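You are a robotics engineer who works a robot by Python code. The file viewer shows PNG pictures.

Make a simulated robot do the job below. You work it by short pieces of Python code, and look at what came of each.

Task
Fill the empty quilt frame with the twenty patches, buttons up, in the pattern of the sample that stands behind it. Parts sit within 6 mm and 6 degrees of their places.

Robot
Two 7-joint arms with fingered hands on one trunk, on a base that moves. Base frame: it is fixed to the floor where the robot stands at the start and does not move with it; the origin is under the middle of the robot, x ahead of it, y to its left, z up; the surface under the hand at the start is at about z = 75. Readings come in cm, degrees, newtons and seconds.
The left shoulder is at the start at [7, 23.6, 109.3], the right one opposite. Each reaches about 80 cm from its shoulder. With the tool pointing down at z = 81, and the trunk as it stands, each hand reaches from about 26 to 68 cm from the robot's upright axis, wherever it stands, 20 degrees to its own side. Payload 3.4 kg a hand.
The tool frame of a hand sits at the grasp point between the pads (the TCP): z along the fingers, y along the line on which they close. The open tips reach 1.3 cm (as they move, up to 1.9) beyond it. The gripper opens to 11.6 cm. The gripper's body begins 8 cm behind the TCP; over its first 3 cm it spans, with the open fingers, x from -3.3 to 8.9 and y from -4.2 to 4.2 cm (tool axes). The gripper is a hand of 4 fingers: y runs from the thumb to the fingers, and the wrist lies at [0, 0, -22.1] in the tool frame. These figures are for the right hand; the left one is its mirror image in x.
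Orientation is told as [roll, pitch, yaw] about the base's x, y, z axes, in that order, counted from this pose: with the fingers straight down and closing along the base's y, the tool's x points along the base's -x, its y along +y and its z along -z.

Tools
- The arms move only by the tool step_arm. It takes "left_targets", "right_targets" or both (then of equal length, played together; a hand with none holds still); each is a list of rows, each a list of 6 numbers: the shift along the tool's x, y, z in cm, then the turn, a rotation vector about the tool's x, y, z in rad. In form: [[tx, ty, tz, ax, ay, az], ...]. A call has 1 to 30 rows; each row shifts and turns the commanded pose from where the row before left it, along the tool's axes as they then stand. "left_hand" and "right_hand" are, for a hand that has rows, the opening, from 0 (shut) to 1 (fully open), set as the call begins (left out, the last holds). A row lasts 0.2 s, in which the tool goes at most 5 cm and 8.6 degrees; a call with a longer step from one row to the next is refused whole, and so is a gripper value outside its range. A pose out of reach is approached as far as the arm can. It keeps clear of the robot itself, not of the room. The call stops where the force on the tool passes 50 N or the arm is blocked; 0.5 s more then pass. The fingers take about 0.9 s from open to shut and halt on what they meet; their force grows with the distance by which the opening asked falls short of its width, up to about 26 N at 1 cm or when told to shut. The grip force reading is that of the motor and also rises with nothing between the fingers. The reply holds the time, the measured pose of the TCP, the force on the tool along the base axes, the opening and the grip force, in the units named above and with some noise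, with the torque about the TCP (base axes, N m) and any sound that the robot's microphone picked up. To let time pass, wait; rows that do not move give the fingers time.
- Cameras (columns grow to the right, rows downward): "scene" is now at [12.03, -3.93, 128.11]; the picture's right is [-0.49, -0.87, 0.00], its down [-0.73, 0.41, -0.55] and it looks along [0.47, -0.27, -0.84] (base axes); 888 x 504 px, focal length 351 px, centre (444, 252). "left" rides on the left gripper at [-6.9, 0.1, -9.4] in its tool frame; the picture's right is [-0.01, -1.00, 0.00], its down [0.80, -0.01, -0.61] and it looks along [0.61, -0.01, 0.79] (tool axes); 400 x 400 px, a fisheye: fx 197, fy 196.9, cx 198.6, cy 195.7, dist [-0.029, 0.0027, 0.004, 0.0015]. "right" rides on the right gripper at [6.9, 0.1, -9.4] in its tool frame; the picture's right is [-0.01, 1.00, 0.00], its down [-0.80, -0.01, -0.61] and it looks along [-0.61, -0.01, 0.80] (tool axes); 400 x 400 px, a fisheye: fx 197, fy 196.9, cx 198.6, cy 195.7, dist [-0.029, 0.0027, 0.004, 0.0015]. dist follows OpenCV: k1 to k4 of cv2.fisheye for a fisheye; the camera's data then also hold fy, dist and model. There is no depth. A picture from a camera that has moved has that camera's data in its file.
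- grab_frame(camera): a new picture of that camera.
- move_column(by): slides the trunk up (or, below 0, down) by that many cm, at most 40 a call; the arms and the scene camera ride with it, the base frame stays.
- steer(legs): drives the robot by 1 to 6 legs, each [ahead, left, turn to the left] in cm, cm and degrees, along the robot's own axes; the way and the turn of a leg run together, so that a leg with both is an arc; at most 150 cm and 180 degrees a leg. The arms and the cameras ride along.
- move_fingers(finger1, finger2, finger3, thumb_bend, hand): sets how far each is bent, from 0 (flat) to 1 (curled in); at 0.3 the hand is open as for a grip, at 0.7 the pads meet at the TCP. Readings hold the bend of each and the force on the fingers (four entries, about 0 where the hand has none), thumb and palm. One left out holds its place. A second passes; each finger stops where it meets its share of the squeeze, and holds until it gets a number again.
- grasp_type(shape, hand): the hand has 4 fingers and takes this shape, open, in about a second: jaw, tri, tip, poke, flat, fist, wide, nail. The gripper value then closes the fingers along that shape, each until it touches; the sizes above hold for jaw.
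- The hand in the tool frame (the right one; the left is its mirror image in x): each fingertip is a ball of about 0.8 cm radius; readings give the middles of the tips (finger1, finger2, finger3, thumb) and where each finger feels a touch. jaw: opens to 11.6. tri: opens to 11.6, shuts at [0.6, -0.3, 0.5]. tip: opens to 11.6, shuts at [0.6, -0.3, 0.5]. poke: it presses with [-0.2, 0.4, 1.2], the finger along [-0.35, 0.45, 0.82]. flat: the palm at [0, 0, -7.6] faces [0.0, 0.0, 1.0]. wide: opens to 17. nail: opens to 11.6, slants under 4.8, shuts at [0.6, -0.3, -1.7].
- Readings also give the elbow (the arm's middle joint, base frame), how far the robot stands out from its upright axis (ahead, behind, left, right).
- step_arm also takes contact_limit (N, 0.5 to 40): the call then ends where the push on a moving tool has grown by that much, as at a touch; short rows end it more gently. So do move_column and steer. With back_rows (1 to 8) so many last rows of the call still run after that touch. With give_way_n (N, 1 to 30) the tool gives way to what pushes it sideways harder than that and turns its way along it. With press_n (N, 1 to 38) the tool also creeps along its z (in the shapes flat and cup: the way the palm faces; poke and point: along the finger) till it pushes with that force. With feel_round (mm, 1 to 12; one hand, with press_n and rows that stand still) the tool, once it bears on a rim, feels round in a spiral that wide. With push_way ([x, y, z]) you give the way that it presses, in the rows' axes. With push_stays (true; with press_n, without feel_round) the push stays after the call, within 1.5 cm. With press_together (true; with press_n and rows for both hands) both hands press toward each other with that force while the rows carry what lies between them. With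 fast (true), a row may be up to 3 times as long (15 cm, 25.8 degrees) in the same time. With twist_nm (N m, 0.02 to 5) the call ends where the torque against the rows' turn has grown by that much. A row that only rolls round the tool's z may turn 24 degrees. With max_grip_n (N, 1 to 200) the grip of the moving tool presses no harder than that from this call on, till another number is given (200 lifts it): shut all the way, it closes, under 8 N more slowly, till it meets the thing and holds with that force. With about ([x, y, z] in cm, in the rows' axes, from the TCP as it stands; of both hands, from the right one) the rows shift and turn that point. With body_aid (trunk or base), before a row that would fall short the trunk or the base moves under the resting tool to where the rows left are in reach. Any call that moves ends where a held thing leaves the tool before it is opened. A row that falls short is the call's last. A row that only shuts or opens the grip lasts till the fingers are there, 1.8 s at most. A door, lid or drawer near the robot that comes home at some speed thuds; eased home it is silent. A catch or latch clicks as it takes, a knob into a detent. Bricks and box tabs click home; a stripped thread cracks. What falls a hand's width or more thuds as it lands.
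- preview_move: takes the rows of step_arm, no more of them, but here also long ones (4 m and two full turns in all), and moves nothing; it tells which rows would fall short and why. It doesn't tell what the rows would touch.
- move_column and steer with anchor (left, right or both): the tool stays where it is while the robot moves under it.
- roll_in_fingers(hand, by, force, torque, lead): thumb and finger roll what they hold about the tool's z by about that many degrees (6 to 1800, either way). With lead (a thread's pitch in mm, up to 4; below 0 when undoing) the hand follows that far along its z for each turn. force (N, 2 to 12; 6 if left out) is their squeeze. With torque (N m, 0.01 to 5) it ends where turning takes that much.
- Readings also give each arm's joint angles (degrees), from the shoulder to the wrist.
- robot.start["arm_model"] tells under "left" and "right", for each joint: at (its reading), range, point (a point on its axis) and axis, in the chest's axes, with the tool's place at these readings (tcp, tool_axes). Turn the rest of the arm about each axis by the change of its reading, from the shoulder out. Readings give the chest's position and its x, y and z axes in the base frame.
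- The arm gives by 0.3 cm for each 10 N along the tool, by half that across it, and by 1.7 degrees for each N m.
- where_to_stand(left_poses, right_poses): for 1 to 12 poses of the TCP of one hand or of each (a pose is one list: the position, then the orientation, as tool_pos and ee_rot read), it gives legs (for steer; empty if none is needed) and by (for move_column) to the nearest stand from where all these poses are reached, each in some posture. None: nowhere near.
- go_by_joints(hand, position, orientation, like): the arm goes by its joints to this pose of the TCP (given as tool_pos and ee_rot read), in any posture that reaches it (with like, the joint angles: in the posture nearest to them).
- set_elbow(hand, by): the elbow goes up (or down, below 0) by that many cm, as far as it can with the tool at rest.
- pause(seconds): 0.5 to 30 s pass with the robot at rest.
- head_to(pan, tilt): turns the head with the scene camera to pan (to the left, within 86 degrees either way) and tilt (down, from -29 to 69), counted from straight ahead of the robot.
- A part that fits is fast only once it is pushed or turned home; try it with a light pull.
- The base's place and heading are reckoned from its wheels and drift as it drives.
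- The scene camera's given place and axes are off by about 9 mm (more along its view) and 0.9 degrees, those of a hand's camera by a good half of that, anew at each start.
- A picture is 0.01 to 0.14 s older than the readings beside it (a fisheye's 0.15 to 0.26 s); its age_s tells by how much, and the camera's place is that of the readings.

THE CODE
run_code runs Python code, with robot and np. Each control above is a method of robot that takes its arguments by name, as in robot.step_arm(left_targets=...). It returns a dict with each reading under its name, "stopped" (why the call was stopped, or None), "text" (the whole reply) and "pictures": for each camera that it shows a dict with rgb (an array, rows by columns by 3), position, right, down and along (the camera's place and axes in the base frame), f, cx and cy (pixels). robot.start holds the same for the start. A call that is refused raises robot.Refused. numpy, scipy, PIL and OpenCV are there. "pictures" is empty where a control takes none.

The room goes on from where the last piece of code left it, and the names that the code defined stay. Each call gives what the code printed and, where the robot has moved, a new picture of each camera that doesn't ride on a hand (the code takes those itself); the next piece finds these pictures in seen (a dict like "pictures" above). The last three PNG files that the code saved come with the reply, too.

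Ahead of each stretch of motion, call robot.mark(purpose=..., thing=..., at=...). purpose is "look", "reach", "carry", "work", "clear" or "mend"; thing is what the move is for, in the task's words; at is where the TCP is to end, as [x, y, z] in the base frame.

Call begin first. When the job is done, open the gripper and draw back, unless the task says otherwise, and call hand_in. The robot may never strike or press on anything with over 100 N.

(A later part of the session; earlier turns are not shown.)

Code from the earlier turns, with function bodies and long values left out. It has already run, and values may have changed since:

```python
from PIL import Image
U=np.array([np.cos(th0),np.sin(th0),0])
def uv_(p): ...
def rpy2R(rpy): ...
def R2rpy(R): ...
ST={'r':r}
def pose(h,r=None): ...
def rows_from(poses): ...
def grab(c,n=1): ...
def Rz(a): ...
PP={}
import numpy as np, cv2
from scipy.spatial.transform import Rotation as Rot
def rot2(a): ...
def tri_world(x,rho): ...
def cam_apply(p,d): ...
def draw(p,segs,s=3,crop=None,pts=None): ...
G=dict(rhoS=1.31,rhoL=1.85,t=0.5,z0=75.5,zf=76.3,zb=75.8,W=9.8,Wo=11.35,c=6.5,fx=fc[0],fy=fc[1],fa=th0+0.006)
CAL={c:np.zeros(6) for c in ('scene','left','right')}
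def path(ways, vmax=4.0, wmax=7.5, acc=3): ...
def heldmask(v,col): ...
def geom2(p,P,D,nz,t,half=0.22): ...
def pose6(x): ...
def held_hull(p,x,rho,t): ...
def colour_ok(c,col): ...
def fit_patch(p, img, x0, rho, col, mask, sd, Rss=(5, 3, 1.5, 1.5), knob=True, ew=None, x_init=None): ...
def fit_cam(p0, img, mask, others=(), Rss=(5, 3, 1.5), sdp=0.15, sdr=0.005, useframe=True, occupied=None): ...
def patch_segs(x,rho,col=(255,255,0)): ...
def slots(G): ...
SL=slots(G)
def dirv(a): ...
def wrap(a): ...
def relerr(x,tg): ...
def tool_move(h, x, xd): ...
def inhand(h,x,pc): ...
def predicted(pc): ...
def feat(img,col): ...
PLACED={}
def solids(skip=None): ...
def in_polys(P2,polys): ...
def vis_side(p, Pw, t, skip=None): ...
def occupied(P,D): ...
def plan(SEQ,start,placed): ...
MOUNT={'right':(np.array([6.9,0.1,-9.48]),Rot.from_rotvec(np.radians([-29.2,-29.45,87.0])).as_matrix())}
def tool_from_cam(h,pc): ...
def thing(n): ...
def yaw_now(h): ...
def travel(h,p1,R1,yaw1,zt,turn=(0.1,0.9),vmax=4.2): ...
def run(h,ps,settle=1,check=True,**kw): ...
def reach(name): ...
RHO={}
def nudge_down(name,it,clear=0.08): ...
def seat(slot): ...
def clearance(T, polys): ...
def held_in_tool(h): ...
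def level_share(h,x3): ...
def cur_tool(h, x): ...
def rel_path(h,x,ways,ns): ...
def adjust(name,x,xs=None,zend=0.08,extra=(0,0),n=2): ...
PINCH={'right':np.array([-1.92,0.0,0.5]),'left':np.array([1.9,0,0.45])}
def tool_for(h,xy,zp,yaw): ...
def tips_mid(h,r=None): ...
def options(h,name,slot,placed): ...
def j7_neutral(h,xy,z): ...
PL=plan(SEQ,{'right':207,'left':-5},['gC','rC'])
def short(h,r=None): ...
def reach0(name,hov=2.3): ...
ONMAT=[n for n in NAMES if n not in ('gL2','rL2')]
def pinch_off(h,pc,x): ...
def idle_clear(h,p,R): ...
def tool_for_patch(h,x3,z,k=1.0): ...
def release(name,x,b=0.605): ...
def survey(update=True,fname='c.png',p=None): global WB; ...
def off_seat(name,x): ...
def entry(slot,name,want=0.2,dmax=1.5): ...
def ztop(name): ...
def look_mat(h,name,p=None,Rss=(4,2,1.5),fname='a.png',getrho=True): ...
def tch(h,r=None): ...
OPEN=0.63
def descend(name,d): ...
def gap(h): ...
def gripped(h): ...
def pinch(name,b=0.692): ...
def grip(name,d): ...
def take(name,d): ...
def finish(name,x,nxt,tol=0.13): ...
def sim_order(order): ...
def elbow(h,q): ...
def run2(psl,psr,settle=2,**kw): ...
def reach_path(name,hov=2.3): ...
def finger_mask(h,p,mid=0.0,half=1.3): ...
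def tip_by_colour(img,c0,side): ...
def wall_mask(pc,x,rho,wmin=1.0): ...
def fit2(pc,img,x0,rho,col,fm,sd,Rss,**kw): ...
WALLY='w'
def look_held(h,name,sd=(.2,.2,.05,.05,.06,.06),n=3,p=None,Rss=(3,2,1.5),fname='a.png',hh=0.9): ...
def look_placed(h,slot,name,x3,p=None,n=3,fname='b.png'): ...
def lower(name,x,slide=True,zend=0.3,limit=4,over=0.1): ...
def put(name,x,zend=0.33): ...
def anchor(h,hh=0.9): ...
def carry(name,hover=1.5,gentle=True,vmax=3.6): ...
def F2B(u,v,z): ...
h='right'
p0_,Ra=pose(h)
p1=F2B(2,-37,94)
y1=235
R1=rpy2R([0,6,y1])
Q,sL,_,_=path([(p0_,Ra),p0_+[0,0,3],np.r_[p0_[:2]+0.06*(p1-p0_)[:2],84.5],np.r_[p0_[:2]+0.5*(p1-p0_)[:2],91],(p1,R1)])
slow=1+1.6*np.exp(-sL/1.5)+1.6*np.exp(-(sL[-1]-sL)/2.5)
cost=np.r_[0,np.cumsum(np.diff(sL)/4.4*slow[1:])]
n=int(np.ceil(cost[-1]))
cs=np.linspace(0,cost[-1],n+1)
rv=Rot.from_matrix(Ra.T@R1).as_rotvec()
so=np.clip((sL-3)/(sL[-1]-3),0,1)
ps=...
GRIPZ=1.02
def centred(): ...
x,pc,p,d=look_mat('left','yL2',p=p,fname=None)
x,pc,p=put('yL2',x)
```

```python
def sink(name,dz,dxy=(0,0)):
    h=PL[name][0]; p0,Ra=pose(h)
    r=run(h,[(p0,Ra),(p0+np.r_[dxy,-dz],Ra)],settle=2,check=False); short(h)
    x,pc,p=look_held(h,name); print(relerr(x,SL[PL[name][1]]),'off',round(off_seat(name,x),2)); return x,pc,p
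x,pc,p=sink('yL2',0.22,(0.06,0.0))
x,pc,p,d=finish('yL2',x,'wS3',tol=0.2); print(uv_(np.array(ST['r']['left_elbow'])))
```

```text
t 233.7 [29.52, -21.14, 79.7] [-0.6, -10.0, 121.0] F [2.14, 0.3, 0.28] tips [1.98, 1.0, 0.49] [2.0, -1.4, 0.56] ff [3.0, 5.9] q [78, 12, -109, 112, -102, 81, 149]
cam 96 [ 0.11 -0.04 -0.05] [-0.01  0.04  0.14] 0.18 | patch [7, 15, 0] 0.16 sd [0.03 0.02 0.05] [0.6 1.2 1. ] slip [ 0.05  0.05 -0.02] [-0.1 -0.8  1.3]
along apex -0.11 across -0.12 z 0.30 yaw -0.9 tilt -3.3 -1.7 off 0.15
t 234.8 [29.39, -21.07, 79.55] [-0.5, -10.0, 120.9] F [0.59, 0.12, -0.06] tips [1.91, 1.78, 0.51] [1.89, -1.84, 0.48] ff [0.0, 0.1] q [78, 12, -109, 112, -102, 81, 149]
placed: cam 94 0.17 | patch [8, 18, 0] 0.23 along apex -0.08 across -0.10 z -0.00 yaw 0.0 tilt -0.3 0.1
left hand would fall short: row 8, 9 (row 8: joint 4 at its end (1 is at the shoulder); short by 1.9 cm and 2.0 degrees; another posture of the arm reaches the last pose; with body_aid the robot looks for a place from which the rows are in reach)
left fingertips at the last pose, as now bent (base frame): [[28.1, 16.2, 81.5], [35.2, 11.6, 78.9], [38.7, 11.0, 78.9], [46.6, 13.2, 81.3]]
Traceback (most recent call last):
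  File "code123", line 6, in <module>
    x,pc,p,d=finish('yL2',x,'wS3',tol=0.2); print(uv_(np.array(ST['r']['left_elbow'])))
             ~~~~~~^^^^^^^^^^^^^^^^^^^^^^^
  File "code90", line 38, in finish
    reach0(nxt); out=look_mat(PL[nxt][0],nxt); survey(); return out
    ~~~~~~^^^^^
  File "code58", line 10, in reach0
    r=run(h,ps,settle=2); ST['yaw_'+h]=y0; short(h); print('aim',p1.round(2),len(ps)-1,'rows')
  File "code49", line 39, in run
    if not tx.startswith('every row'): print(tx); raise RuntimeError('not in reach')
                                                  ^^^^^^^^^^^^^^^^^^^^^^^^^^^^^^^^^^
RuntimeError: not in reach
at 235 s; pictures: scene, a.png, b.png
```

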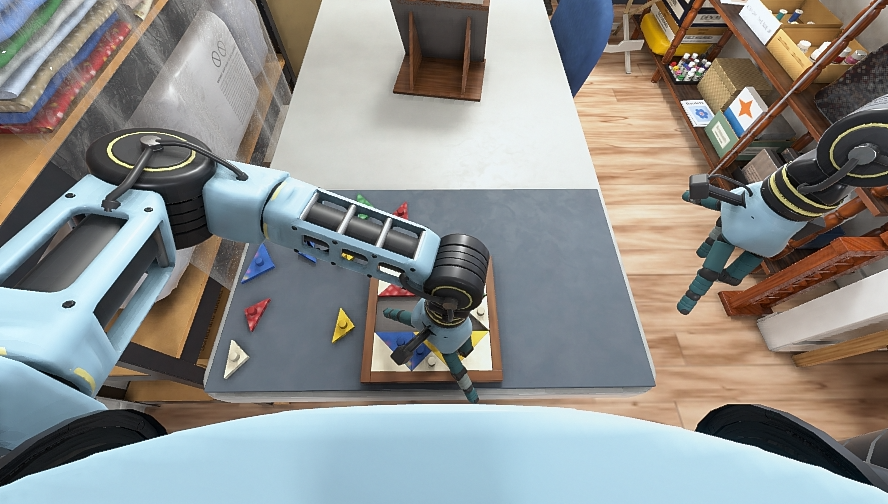

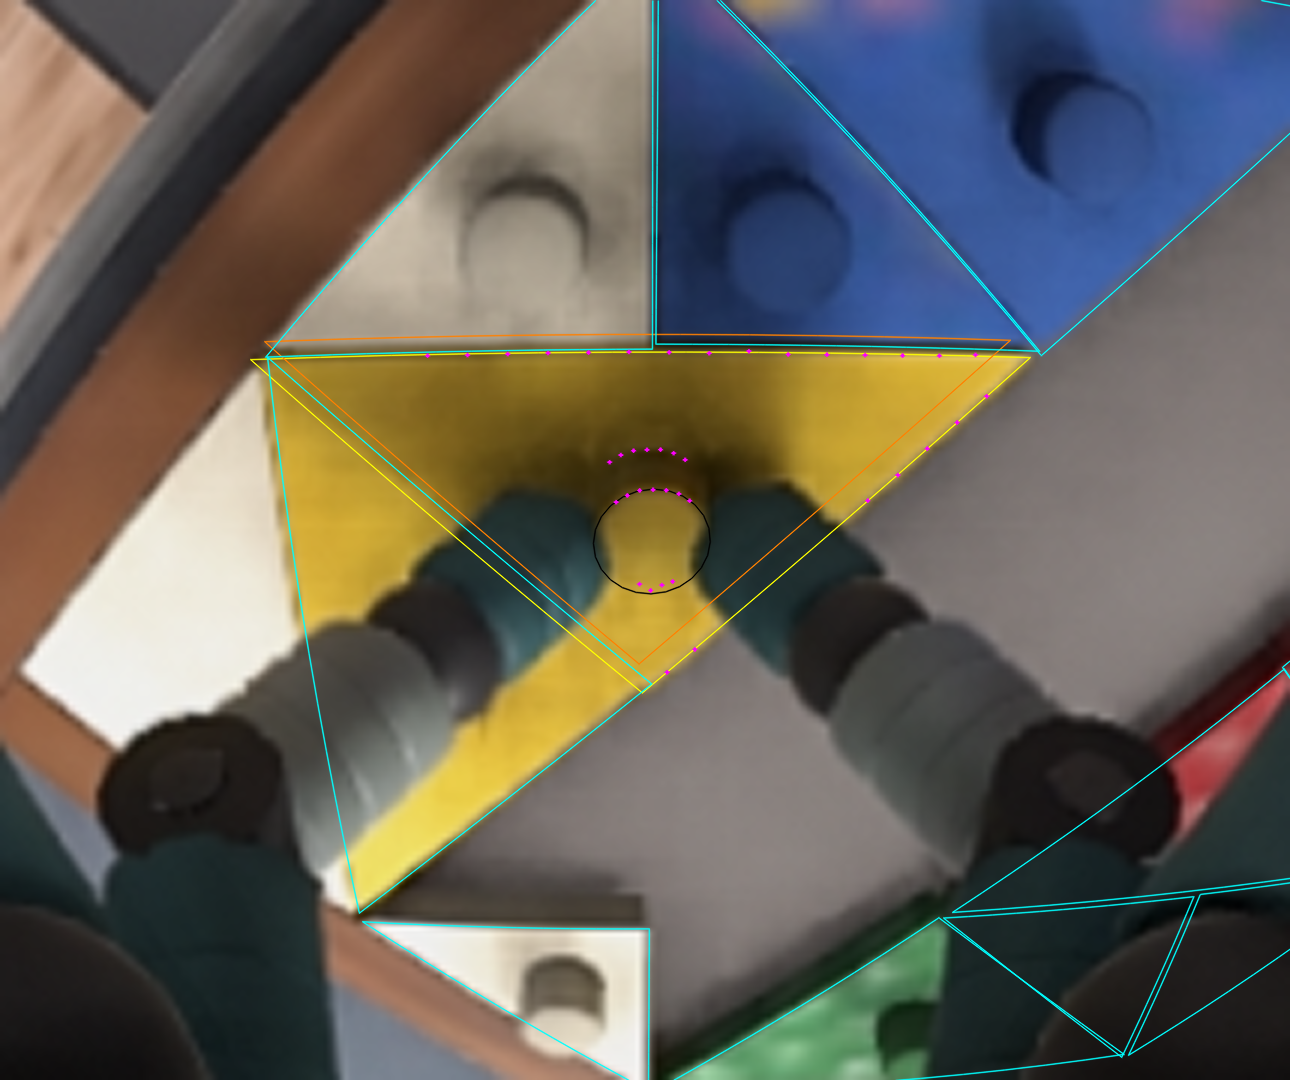

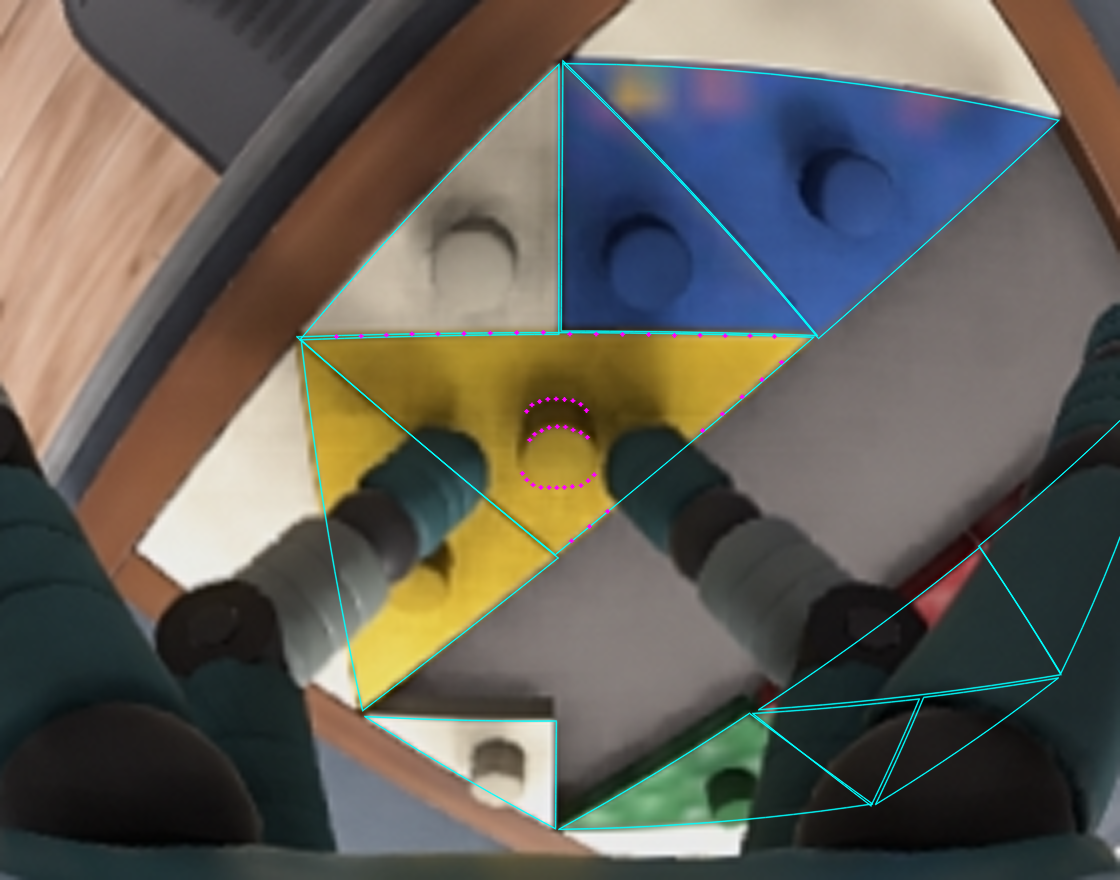

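```python
def travel0(h,p1,R1,yaw1,zt,vmax=4.2,bow=0):
    p0,Ra=pose(h); off=PINCH[h]; a=p0+Ra@off; b=p1+R1@off; zt=zt+(R1@off)[2]; d=b[:2]-a[:2]; L=np.linalg.norm(d)
    mid=(a[:2]+b[:2])/2+bow*U[:2]; e0=(mid-a[:2])/np.linalg.norm(mid-a[:2])*min(3.0,L/3); e1=(b[:2]-mid)/np.linalg.norm(b[:2]-mid)*min(3.0,L/3)
    ways=[(a,Ra)]
    if a[2]<zt-0.3: ways+=[np.r_[a[:2],a[2]+0.6*(zt-a[2])],np.r_[a[:2]+0.15*e0,zt],np.r_[a[:2]+e0,zt+0.4]]
    if bow: ways+=[np.r_[mid-0.17*d,zt+0.4],np.r_[mid+0.17*d,zt+0.4]]
    ways+=[np.r_[b[:2]-e1,zt+0.4],np.r_[b[:2]-0.15*e1,zt],np.r_[b[:2],b[2]+0.5*(zt-b[2])],(b,R1)]
    Q,sL,_,_=path(ways); dy=yaw1-yaw_now(h); rem=Rot.from_matrix((Rz(dy)@Ra).T@R1).as_rotvec()
    rise=max(0,zt-a[2])*0.6; drop=max(0,zt-b[2])*0.5; a0=rise/sL[-1]; a1=1-drop/sL[-1]
    so=np.clip((sL/sL[-1]-a0)/(a1-a0),0,1); slow=1+1.6*np.exp(-sL/1.5)+1.6*np.exp(-(sL[-1]-sL)/1.5)
    cost=np.r_[0,np.cumsum(np.maximum(np.diff(sL)/vmax*slow[1:],np.abs(np.diff(so))*max(abs(dy),np.degrees(np.linalg.norm(rem)))/8.1))]
    for n in range(max(2,int(np.ceil(cost[-1]))),80):
        cs=np.linspace(0,cost[-1],n+1); s=np.interp(cs,cost,so); P=np.stack([np.interp(cs,cost,Q[:,k]) for k in range(3)],1)
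        Rs=[Rz(dy*q)@Ra@Rot.from_rotvec(rem*q).as_matrix() for q in s]; out=[(p-R@off,R) for p,R in zip(P,Rs)]
        rows=np.array(rows_from(out))
        if np.linalg.norm(rows[:,:3],axis=1).max()<=4.9 and np.degrees(np.linalg.norm(rows[:,3:],axis=1).max())<=8.5: return out
def travel(h,p1,R1,yaw1,zt,vmax=4.2):
    for bow in (0,3,6,9):
        ps=travel0(h,p1,R1,yaw1,zt,vmax,bow); tx=robot.preview_move(**{h+'_targets':rows_from(ps)[:30]})['text']
        if tx.startswith('every row'):
            if bow: ps=travel0(h,p1,R1,yaw1,zt,vmax,bow+1); print('bow',bow+1)
            return ps
    print(tx); raise RuntimeError('not in reach')
look_mat_old=look_mat
def look_mat(h,name,p=None,Rss=(4,2,1.5),fname='a.png',getrho=True):
    if name[0] not in WALLY: return look_mat_old(h,name,p,Rss,fname,getrho)
    p=p or grab(h,3); img=p['rgb'].astype(np.float32); rho=RHO[name]=1.345; fm=finger_mask(h,p,*tips_mid(h)); zt=ztop(name); p0=cam_apply(p,CAL[h])
    pc,ic=fit_cam(p0,img,fm,[n for n in ONMAT if n!=name],occupied=occupied)
    x,ih=fit2(pc,img,np.r_[PP[name][:2],zt,PP[name][2],0,0],rho,name[0],fm,[.3,.3,.03,.04,.004,.004],Rss)
    d,R=pinch_off(h,pc,x); it=Rz(-R2rpy(R)[2])@d
    print('cam',ic['n'],ic['d'][:3].round(2),round(ic['med'],2),'| patch',ih['per'],round(ih['med'],2),'moved',(x[:2]-PP[name][:2]).round(2),round(np.degrees(wrap(x[3]-PP[name][2])),1),'| from pinch',it.round(2))
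    if fname: Image.fromarray(draw(pc,patch_segs(x,rho)[:2],5,(90,105,310,275),pts=ih['m'])).save(fname)
    PP[name]=x[[0,1,3]].copy(); inhand(h,x,pc); ST['it']=it; ST['fitok']=ih['n']>=6 and ih['med']<0.45
    return x,pc,p,d
reach0('wS3'); print(uv_(np.array(ST['r']['left_elbow']))); x,pc,p,d=look_mat('left','wS3'); survey();
```

```text
bow 4
t 237.6 [37.21, 12.98, 79.86] [-0.3, -12.1, 80.6] F [0.72, 0.52, -0.95] tips [1.91, 1.78, 0.51] [1.89, -1.84, 0.48] ff [0.0, 0.0] q [89, 94, -128, 140, -129, 77, 61]
aim [37.35 13.08 79.81] 11 rows
[ 14.9  37.7 115.1]
cam 30 [ 0.08  0.15 -0.07] 0.09 | patch [7, 0, 5, 'walls', [-3.0, 2.7, -3.1]] 0.1 moved [0.01 0.  ] -0.1 | from pinch [ 0.13  0.06 -2.5 ]
survey cam 243 [-0.13 -0.04 -0.15] 0.13
gC [12, 18, 1] [-0.06 0.05 0.1] was [-0.02 0.03 0.5]
rC [0, 18, 11] [-0.03 0.04 0.1] was [-0.03 0.01 -0.1]
yC [0, 18, 12] [-0.03 0.06 0.3] was [0.00 0.04 -0.2]
bC [12, 15, 1] [0.03 -0.13 -0.1] was [0.01 -0.08 0.2]
wT [8, 8, 8] [-0.03 0.02 -0.3] was [-0.07 0.03 -0.4]
gs [8, 0, 5] [-0.21 -0.20 -0.3] was [-0.09 -0.03 -0.7]
rE [12, 18, 0] [0.00 -0.19 -0.1] was [-0.00 -0.10 -0.3]
wR [8, 12, 8] [-0.06 -0.00 0.1] was [-0.06 -0.03 0.1]
wB [8, 12, 8] [-0.07 0.01 0.1] was [-0.02 -0.04 0.4]
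bs [8, 3, 8] [-0.18 -0.14 0.2] was [-0.01 -0.07 0.1]
yE [12, 18, 0] [0.00 -0.14 0.2] was [-0.08 -0.10 0.0]
at 238 s; pictures: scene, a.png, c.png
```

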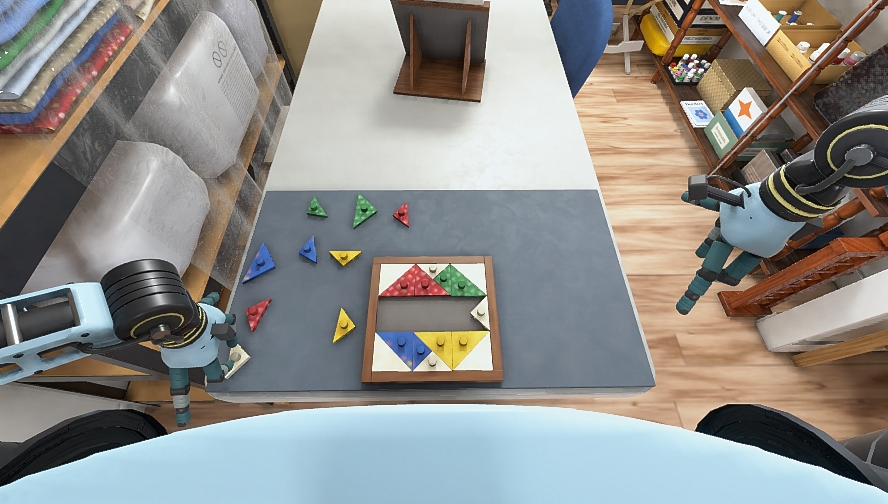

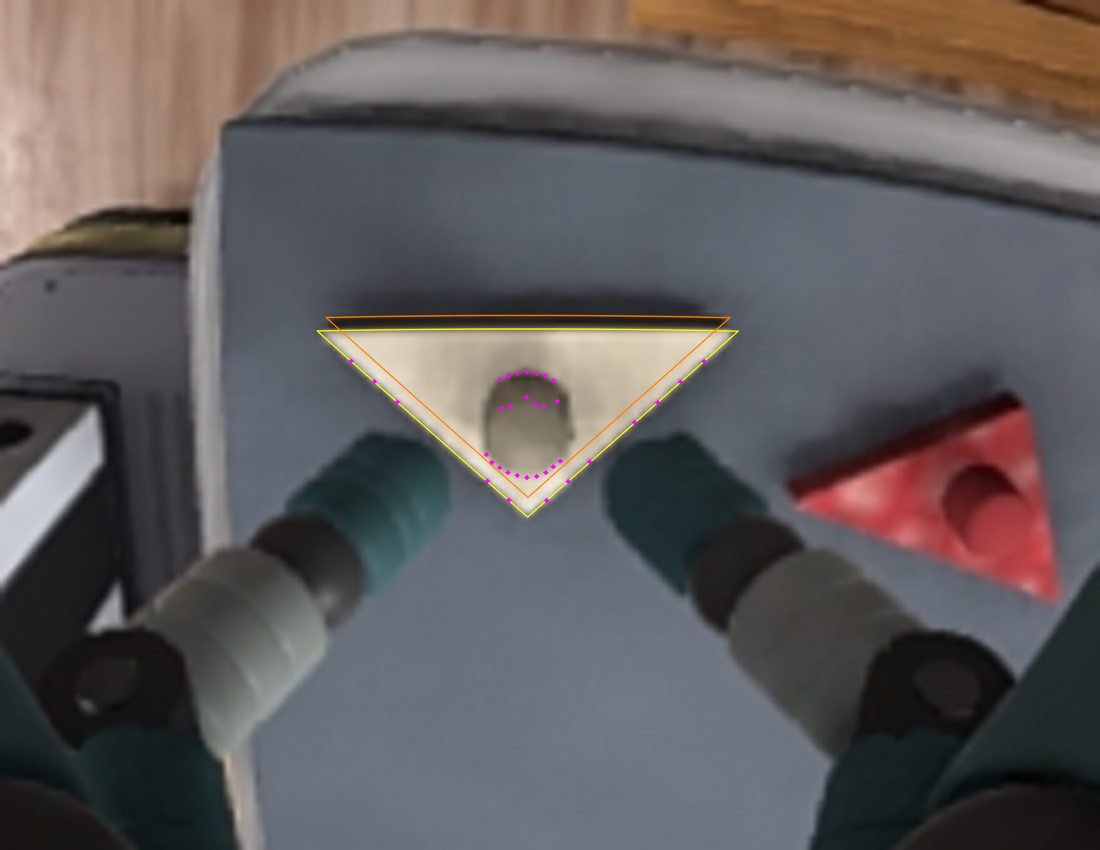

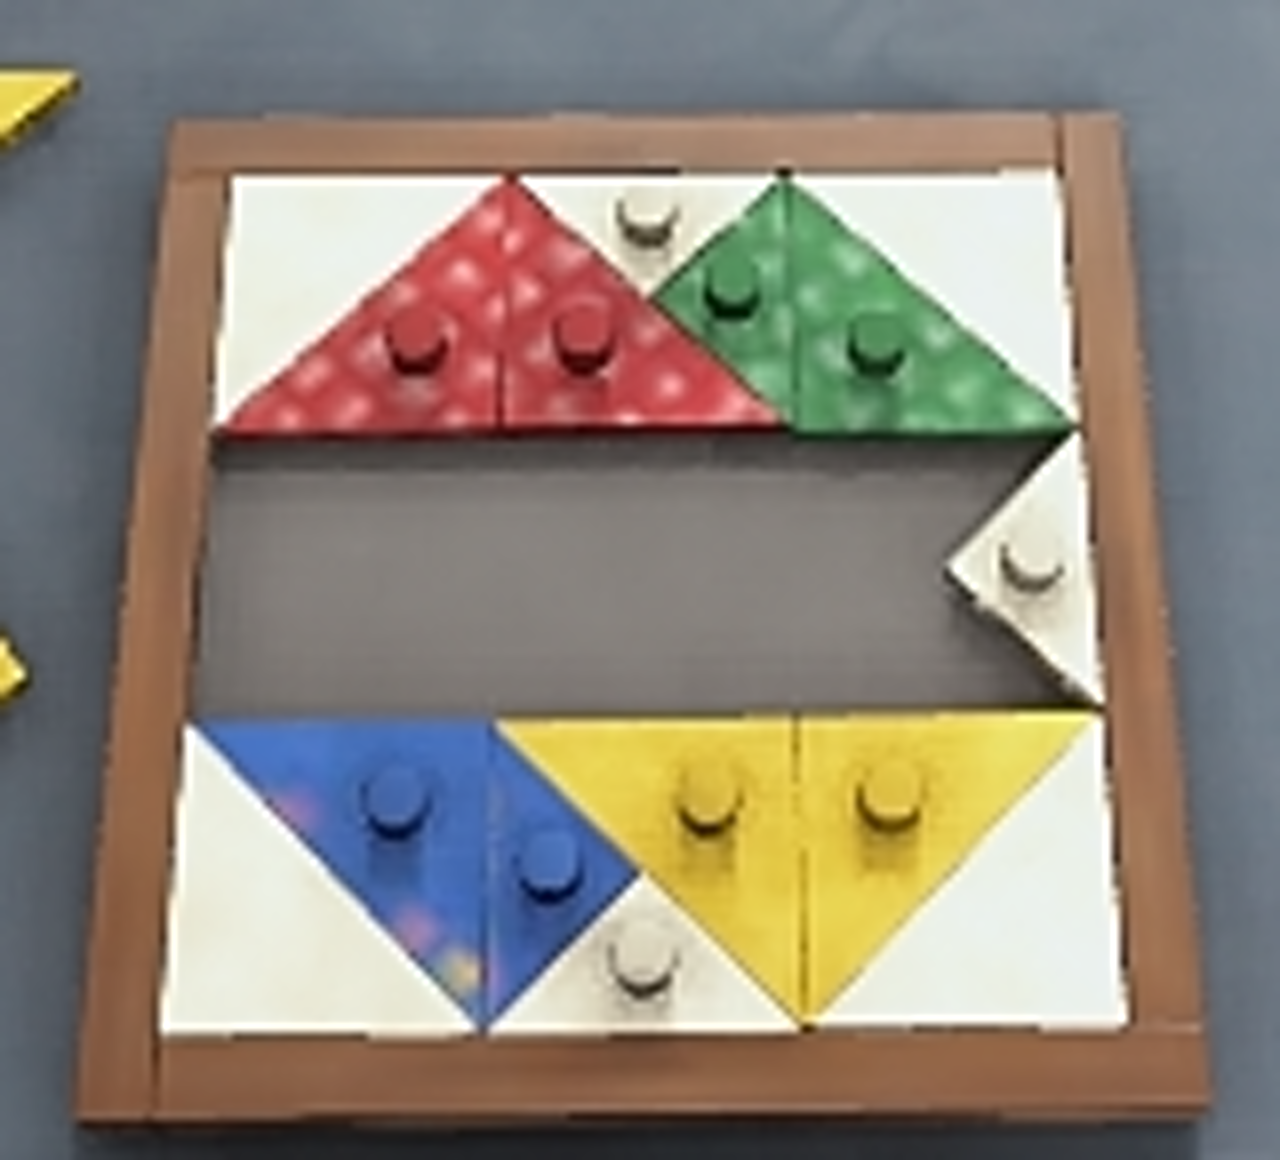

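```python
PLACED['bs']=('bS2',SL['bs']+np.r_[rot2(SL['bs'][2])@[-0.08,-0.08],0])
def entry(slot,name,want=0.22,dmax=1.6,wr=0.035,wy=0.0012):
    h,_,y0,y1,_=PL[name]; sg=-np.sign(y1-y0) or 1
    tg=seat(slot); polys=solids(slot); rho=G['rho'+name[1]]; polys=[q for q in polys if clearance(tri_world(tg,rho),[q])<2.0]; best=None
    for dy in (0,sg*5,-sg*5,sg*10,-sg*10,sg*14,-sg*14,sg*18):
        pen=wy*abs(dy)+(0.006 if dy*sg<0 else 0)
        if best and best[0]>want-pen: continue
        for rad in np.arange(0,dmax+0.01,0.06):
            if best and best[0]>want-pen-wr*rad: break
            for a in np.radians(np.arange(0,360,6)):
                x=tg+np.r_[rad*dirv(a),np.radians(dy)]; c=clearance(tri_world(x,rho),polys); sc=min(c,want)-wr*rad-pen
                if best is None or sc>best[0]: best=(sc,x,c)
    return best[1],best[2]
def reach0(name,hov=2.3):
    h,slot,y0,y1,off=PL[name]; p1,R1=tool_for(h,PP[name],ztop(name)+hov,y0)
    ps=travel(h,p1,R1,y0,82.0)
    robot.mark(purpose='reach',thing=thing(name),at=[float(q) for q in p1-[0,0,hov-1.05]])
    r=run(h,ps,settle=3); ST['yaw_'+h]=y0; short(h); print('aim',p1.round(2),len(ps)-1,'rows; elbow',uv_(np.array(r[h+'_elbow'])))
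xe,c=entry('wL','wS3'); print((xe-SL['wL'])[:2],np.degrees(xe[2]-SL['wL'][2]),c)
ST['r']=robot.pause(seconds=0.5); short('left'); x,pc,p,d=look_mat('left','wS3')
x,pc,p=take('wS3',d)
```

```text
[ 0.02955466 -1.14369642] 14.000000000000007 0.22022459787987936
t 238.1 [37.2, 12.99, 79.81] [-0.4, -12.2, 80.7] F [0.16, -0.04, 0.42] tips [1.91, 1.78, 0.51] [1.89, -1.84, 0.48] ff [0.1, 0.0] q [89, 94, -129, 140, -129, 76, 61]
cam 26 [ 0.09 -0.01  0.01] 0.09 | patch [6, 0, 5, 'walls', [-3.1, 2.8, -3.2]] 0.16 moved [-0.02 -0.01] 0.0 | from pinch [-0.03  0.06 -2.28]
t 239.9 [37.18, 13.06, 78.48] [-0.4, -12.1, 80.7] F [0.11, 0.17, 0.37] tips [1.94, 1.76, 0.38] [1.89, -1.84, 0.48] ff [0.0, 0.2] q [88, 92, -130, 139, -131, 74, 62]
cam 17 [ 0.02 -0.08  0.03] 0.16 | patch [3, 0, 3, 'walls', [-3.7, 3.3, -3.7]] 0.36 moved [-0.04 -0.05] 0.1 | from pinch [-0.15 -0.04 -1.01]
t 241.1 [37.22, 12.95, 78.63] [-0.4, -12.1, 80.6] F [0.1, -0.37, 3.33] tips [1.92, 1.17, 0.65] [1.9, -1.59, 0.76] ff [3.9, 3.0] q [88, 92, -130, 139, -130, 74, 62]
touch [[0.23, 0.06, 0.67], [0.42, -0.13, 0.74]]
cam 19 [-0.01 -0.04 -0.03] 0.09 | patch [4, 0, 3, 'walls', [-3.7, 3.3, -3.7]] 0.14 moved [0.07 0.05] -0.0 | from pinch [ 0.03  0.12 -1.1 ]
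t 244.6 [38.08, -13.41, 80.88] [-0.6, -12.1, 90.1] F [0.3, -0.33, -0.13] tips [1.9, 1.12, 0.72] [1.92, -1.48, 0.77] ff [1.8, 1.8] q [80, 30, -108, 118, -106, 86, 106]
aim [ 38.04 -13.41  80.89] 12 rows; entry offset [ 0.03 -1.14] 14 clear 0.22 level 1
cam 96 [ 0.01 -0.12  0.05] [-0.1  -0.14 -0.01] 0.12 | patch [1, 0, 2, 'walls', [-3.7, 3.3, -3.7]] 0.11 sd [0.02 0.03 0.05] [1.3 1.9 1.7] slip [-0.    0.14 -0.01] [-2.2 -4.9  6. ]
along apex 0.70 across 0.36 z 1.41 yaw 12.0 tilt -5.0 6.1 | from entry along apex -0.38 across 0.14 z 1.41 yaw -2.0 tilt -5.0 6.1 in tool [ 1.92 -0.05  1.63]
touch [[-0.12, -0.62, -0.04], [-0.12, 0.65, -0.03]]
at 245 s; pictures: scene, a.png
```

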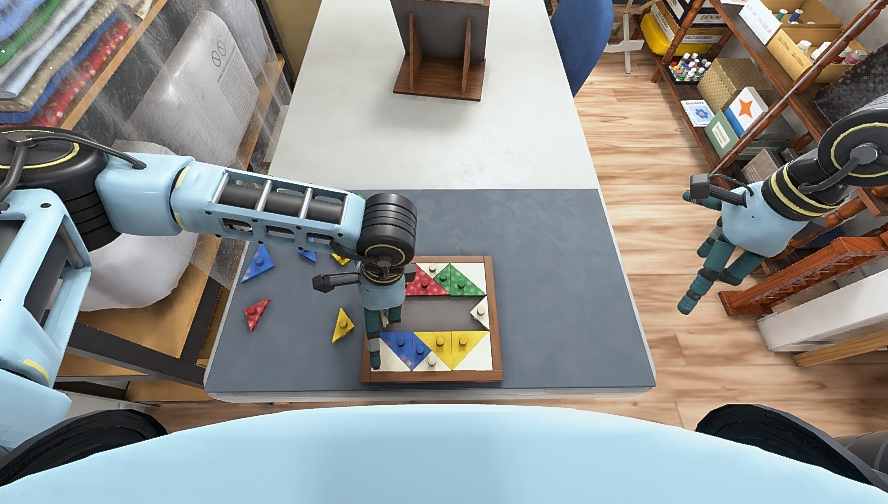

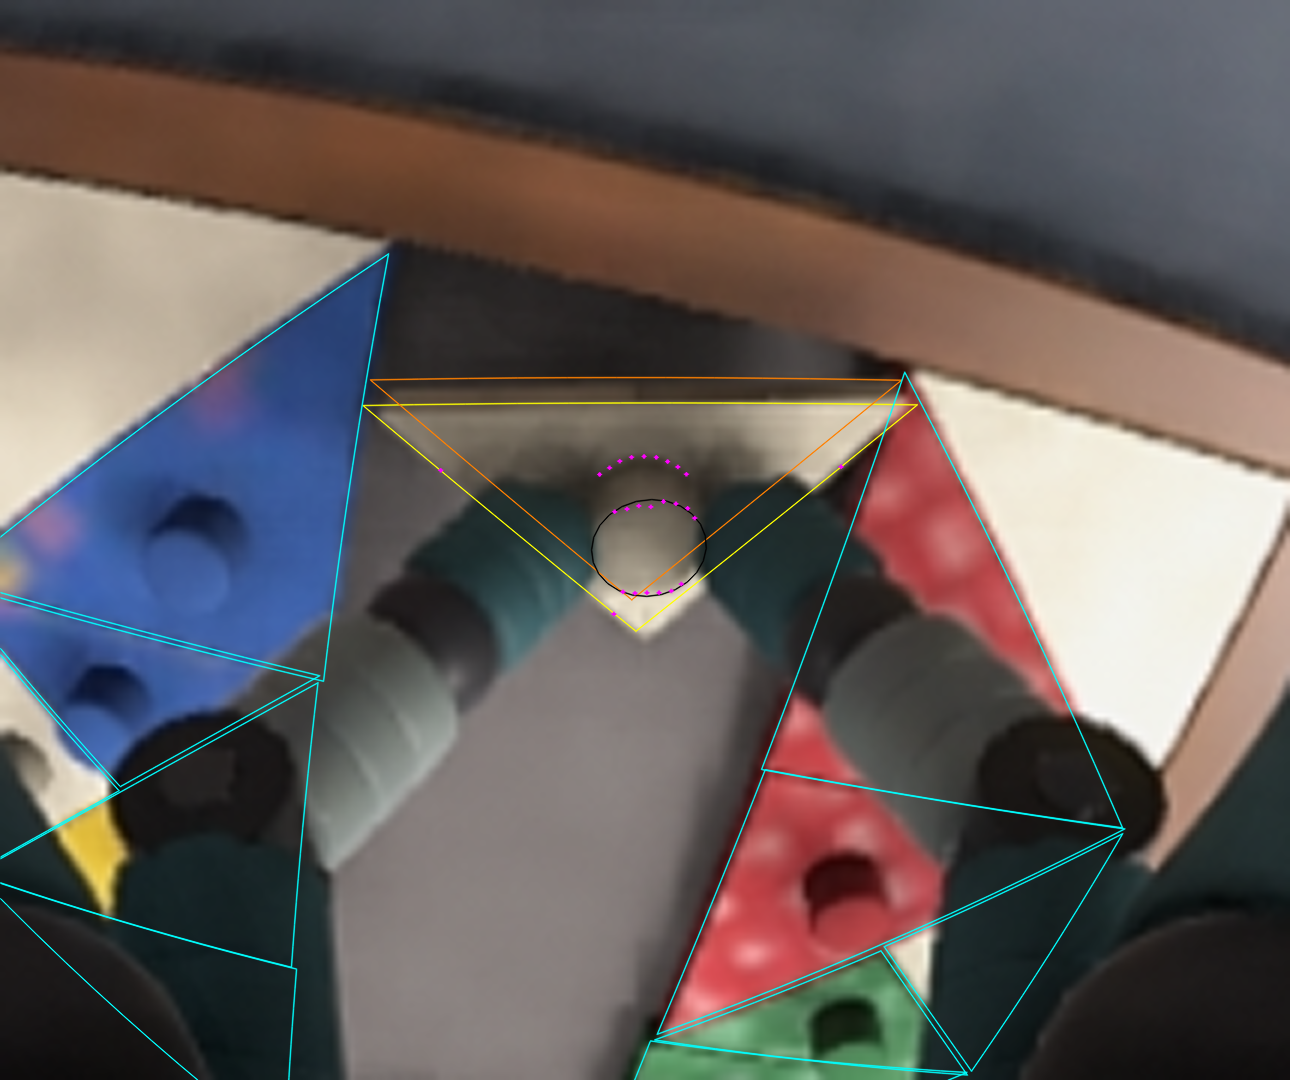

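```python
WALLY=''
c_,Rm_=ST['ih']; a_,B_=MOUNT['left']
for i in range(3):
    x,pc,p=look_held('left','wS3',p=p,sd=(.2,.2,.05,.05,.08,.08)); print(relerr(x,ST['entry']),held_in_tool('left')[0].round(2))
```

```text
cam 96 [ 0.01 -0.12  0.05] [-0.1  -0.14 -0.01] 0.12 | patch [2, 12, 3] 0.26 sd [0.03 0.02 0.05] [0.9 1.8 1.4] slip [ 0.02 -0.04 -0.03] [ 1.4 -0.3 -0.8]
along apex -0.34 across 0.16 z 1.40 yaw -0.8 tilt -5.4 5.3 [ 1.96 -0.07  1.64]
cam 97 [ 0.   -0.12  0.05] [-0.1  -0.13 -0.01] 0.12 | patch [3, 12, 3] 0.24 sd [0.02 0.02 0.05] [0.8 1.8 1.5] slip [ 0.01 -0.02 -0.03] [ 0.8  1.1 -1.3]
along apex -0.33 across 0.18 z 1.39 yaw -0.3 tilt -4.3 4.0 [ 1.97 -0.08  1.64]
cam 97 [ 0.   -0.12  0.05] [-0.1  -0.13 -0.01] 0.12 | patch [3, 12, 3] 0.26 sd [0.02 0.02 0.05] [0.9 1.9 1.6] slip [ 0.   -0.02 -0.03] [ 0.4  0.7 -0.6]
along apex -0.32 across 0.18 z 1.39 yaw -0.0 tilt -3.7 3.4 [ 1.98 -0.08  1.64]
at 245 s; pictures: a.png
```

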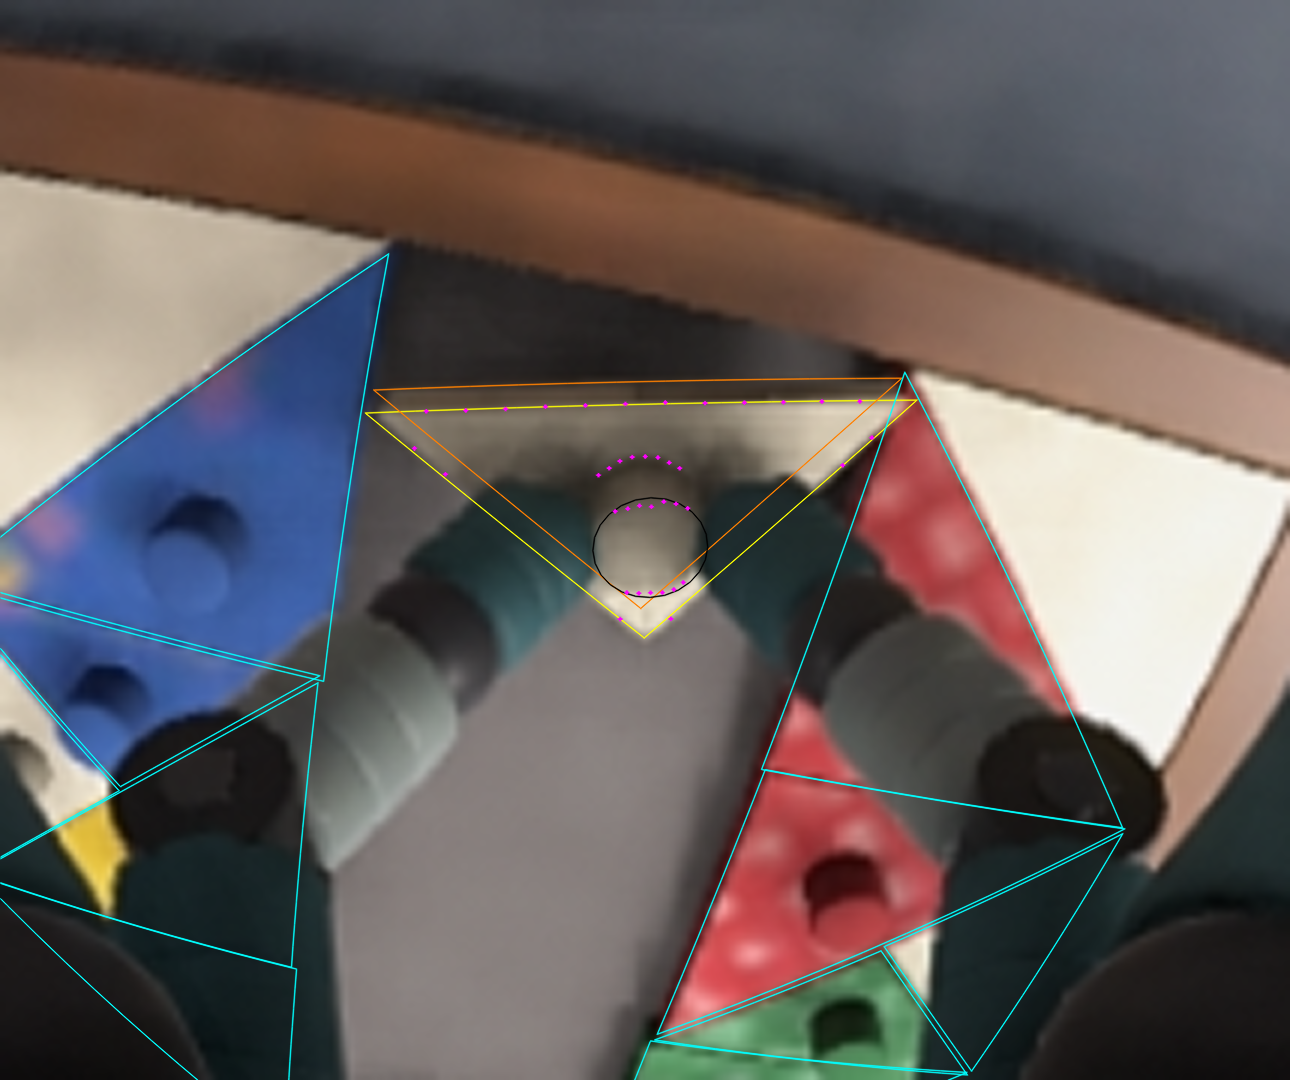

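```python
x[4]=np.radians(-1.0); inhand('left',x,pc)
x,pc,p=look_held('left','wS3',p=p,sd=(.2,.2,.05,.05,.025,.05),fname=None); print(relerr(x,ST['entry']))
def lower(name,x,slide=True,zend=0.3,limit=4,over=0.07):
    h,slot=PL[name][:2]; xe=ST['entry']; xs=seat(slot); k=min(level_share(h,xe),level_share(h,xs)); zf=G['zf']
    far=np.linalg.norm(x[:2]-xe[:2])>0.2
    ways=[tool_for_patch(h,xe,zf+(1.15 if far else 0.95),k),tool_for_patch(h,xe,zf+zend+0.03,k)]; ns=[2,3 if far else 2]
    if slide:
        u=xs[:2]-xe[:2]; L=np.linalg.norm(u); xo=xs+np.r_[u/max(L,1e-6)*over,0]
        ways+=[tool_for_patch(h,xo,zf+zend-0.04,k)]; ns+=[2+int(L/0.4)]
    ps=rel_path(h,x,ways,ns)
    r=run(h,ps,settle=2,check=False,contact_limit=limit); short(h)
    x,pc,p=look_held(h,name); print(relerr(x,SL[slot]),'| from seat:',relerr(x,xs),'level',k,'off',round(off_seat(name,x),2),'touch',tch(h))
    return x,pc,p
x,pc,p=put('wS3',x,zend=0.3)
```

```text
cam 96 [ 0.01 -0.12  0.05] [-0.1  -0.14 -0.01] 0.12 | patch [3, 12, 3] 0.22 sd [0.02 0.02 0.04] [0.5 1.1 1.2] slip [-0.   -0.02 -0.04] [ 0.9 -0.4 -1. ]
along apex -0.32 across 0.18 z 1.38 yaw 0.8 tilt -1.4 2.4
t 247.2 [38.05, -12.27, 79.55] [-1.6, -9.5, 75.3] F [-0.56, -1.03, 1.61] tips [1.91, 1.11, 0.72] [1.92, -1.48, 0.77] ff [2.3, 2.8] q [81, 33, -112, 122, -113, 82, 94]
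cam 68 [-0.02 -0.06  0.01] [-0.09 -0.02 -0.06] 0.13 | patch [3, 12, 3] 0.23 sd [0.02 0.03 0.05] [0.7 1.4 0.9] slip [ 0.01 -0.07 -0.03] [1.  0.3 0.4]
along apex -0.10 across -0.14 z 0.15 yaw 1.2 tilt -0.0 0.2 | from seat: along apex 0.02 across -0.14 z 0.15 yaw 1.2 tilt -0.0 0.2 level 1 off 0.19 touch [[0.06, -0.52, 0.09], [0.09, 0.37, 0.25]]
at 247 s; pictures: scene, a.png
```

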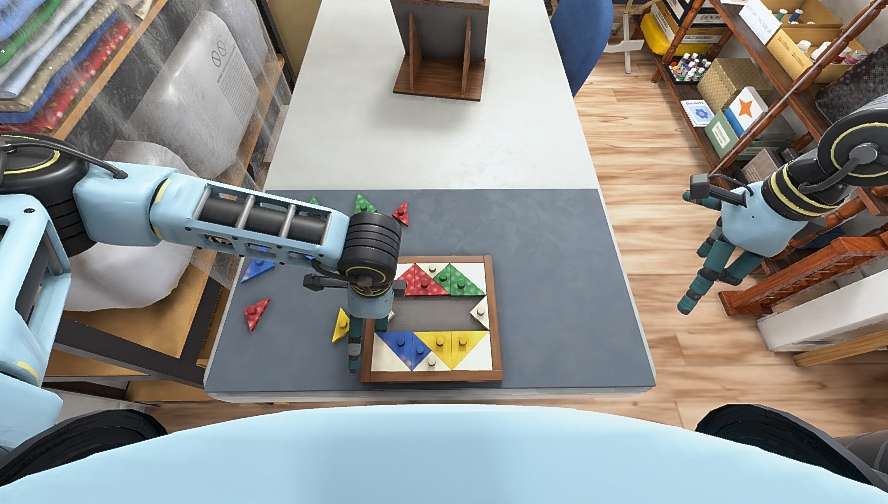

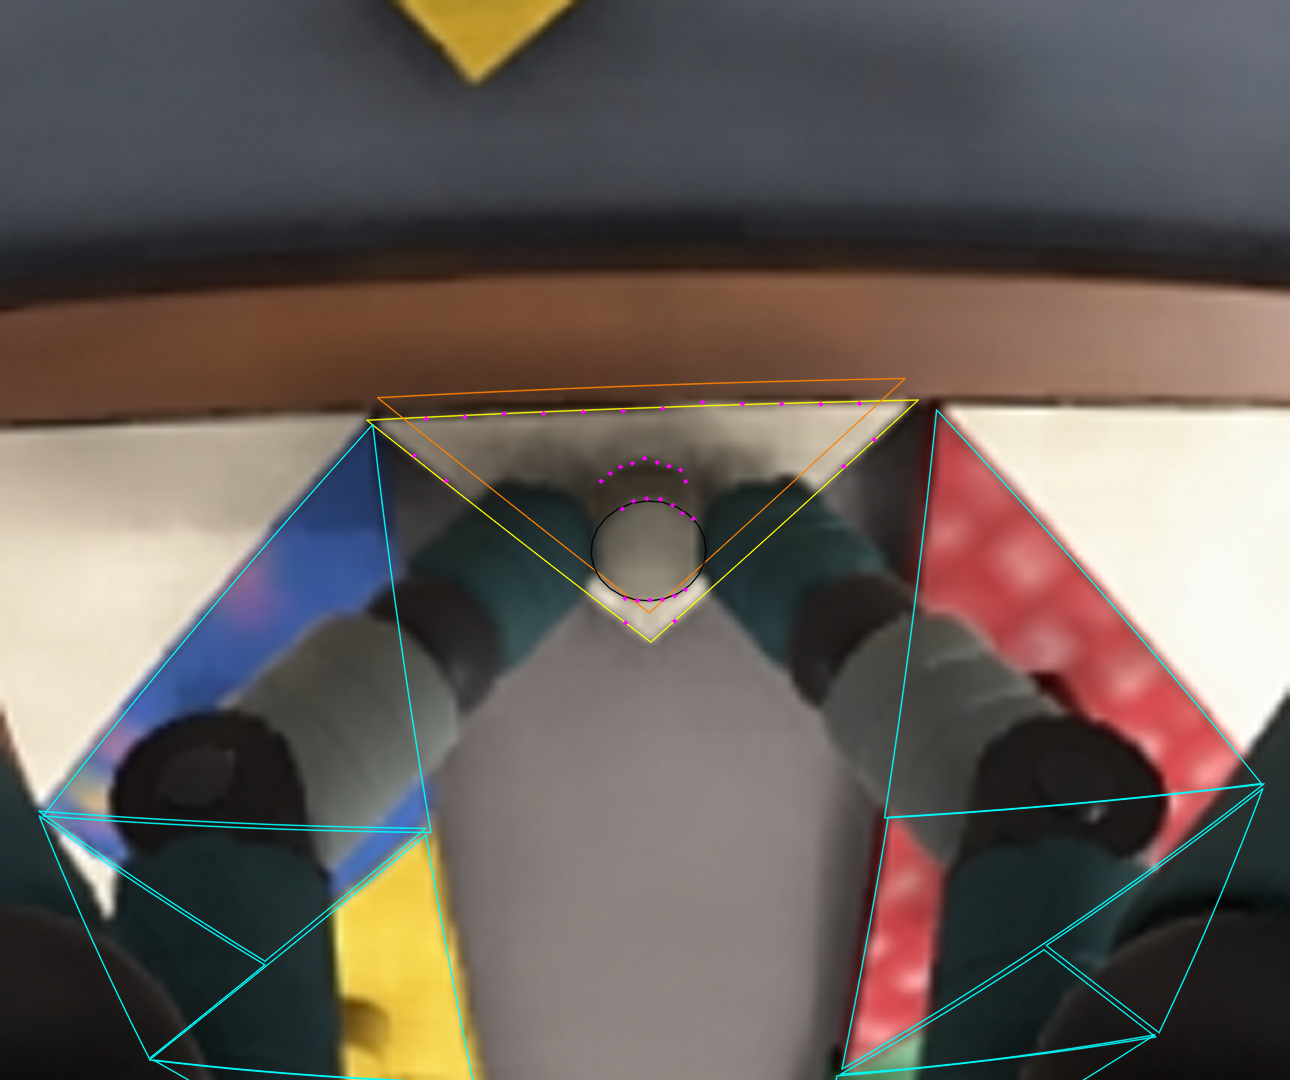

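```python
release('wS3',x,OPEN)
import itertools
OC={}
def opts(name,slot,placed):
    key=(name,slot,tuple(sorted(placed)))
    if key not in OC:
        op,inf=options('left',name,slot,placed)
        OC[key]=[(o[0],o[1],o[2],(o[3]-1.5*np.interp(abs(o[2]),[0,20,90,180],[0,25,70,130]))/8.1) for o in op]
    return OC[key]
def cost_plan(seq,y,pos):
    placed=list(PLACED); best=[(0,y,[])]
    for name,slot in seq:
        op=opts(name,slot,placed); placed.append(slot); d0=np.linalg.norm(PP[name][:2]-pos)/4.2; d1=np.linalg.norm(PP[name][:2]-SL[slot][:2])/3.6; pos=SL[slot][:2]
        if not op: return (1e9,0,[])
        best=[min(((c+max(d0,abs(yy-o[0])/8.1)+0.15*abs(yy-o[0])/8.1+max(d1,abs(o[1]-o[0])/8.1)+0.3*abs(o[1]-o[0])/8.1+o[3],o[1],l+[(name,slot,o)]) for c,yy,l in best),key=lambda q:q[0]) for o in op]
    return min(best,key=lambda q:q[0])
res=[]
for ra,rb in (('rS1','rS2'),('rS2','rS1')):
  for ya,yb in (('yS1','yS2'),('yS2','yS1')):
    nm={'rs':ra,'rM':rb,'ys':ya,'yM':yb,'bE':'bL2','gE':'gL1','bM':'bS1','gM':'gS1'}
    for ring in (['rs','bE','ys','gE'],['ys','gE','rs','bE'],['rs','ys','bE','gE'],['ys','rs','gE','bE'],['ys','rs','bE','gE'],['rs','ys','gE','bE']):
      for cen in (['yM','bM','rM','gM'],['yM','gM','rM','bM'],['rM','bM','yM','gM'],['rM','gM','yM','bM'],['bM','yM','gM','rM'],['gM','yM','bM','rM'],['bM','rM','gM','yM'],['gM','rM','bM','yM']):
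        res.append(cost_plan([(nm[s],s) for s in ring+cen],75.3,SL['wL'][:2]))
res.sort(key=lambda q:q[0])
for c,y,l in res[:4]: print(round(c,1),[(n,s,round(o[0]),round(o[1]),o[2]) for n,s,o in l])
print(cost_plan([('rS2','rs'),('bL2','bE'),('yS2','ys'),('gL1','gE'),('yS1','yM'),('bS1','bM'),('rS1','rM'),('gS1','gM')],75.3,SL['wL'][:2])[0])
```

```text
t 248.7 [38.17, -12.1, 79.48] [-1.6, -9.7, 75.3] F [0.01, -0.39, 0.49] tips [1.92, 1.88, 0.59] [1.94, -1.93, 0.58] ff [0.0, 0.0] q [81, 33, -112, 122, -113, 82, 94]
placed: cam 69 0.15 | patch [3, 12, 3] 0.16 along apex -0.03 across -0.14 z 0.00 yaw 1.1 tilt 0.1 0.5
262.8 [('yS1', 'ys', 85, -94, 100), ('rS1', 'rs', -99, -14, 0), ('gL1', 'gE', -86, 51, -160), ('bL2', 'bE', 64, 31, 0), ('yS2', 'yM', 30, 126, -40), ('bS1', 'bM', 70, -124, 160), ('rS2', 'rM', -120, -14, 0), ('gS1', 'gM', -70, -104, 0)]
263.9 [('yS1', 'ys', 85, -94, 100), ('rS1', 'rs', -99, -14, 0), ('gL1', 'gE', -86, 51, -160), ('bL2', 'bE', 34, 1, -30), ('yS2', 'yM', -30, 66, -100), ('gS1', 'gM', -10, -44, 60), ('rS2', 'rM', -110, -4, 10), ('bS1', 'bM', -90, 76, 0)]
264.1 [('yS1', 'ys', 85, -94, 100), ('rS1', 'rs', -99, -14, 0), ('gL1', 'gE', -86, 51, -160), ('bL2', 'bE', 34, 1, -30), ('rS2', 'rM', -110, -4, 10), ('gS1', 'gM', -70, -104, 0), ('yS2', 'yM', -130, -34, 160), ('bS1', 'bM', -90, 76, 0)]
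264.2 [('yS1', 'ys', 85, -94, 100), ('rS2', 'rs', -120, -14, 0), ('gL1', 'gE', -86, 51, -160), ('bL2', 'bE', 34, 1, -30), ('yS2', 'yM', -40, 56, -110), ('gS1', 'gM', -20, -54, 50), ('rS1', 'rM', -99, -14, 0), ('bS1', 'bM', -90, 76, 0)]
282.72658661409764
at 249 s; pictures: scene, b.png
```

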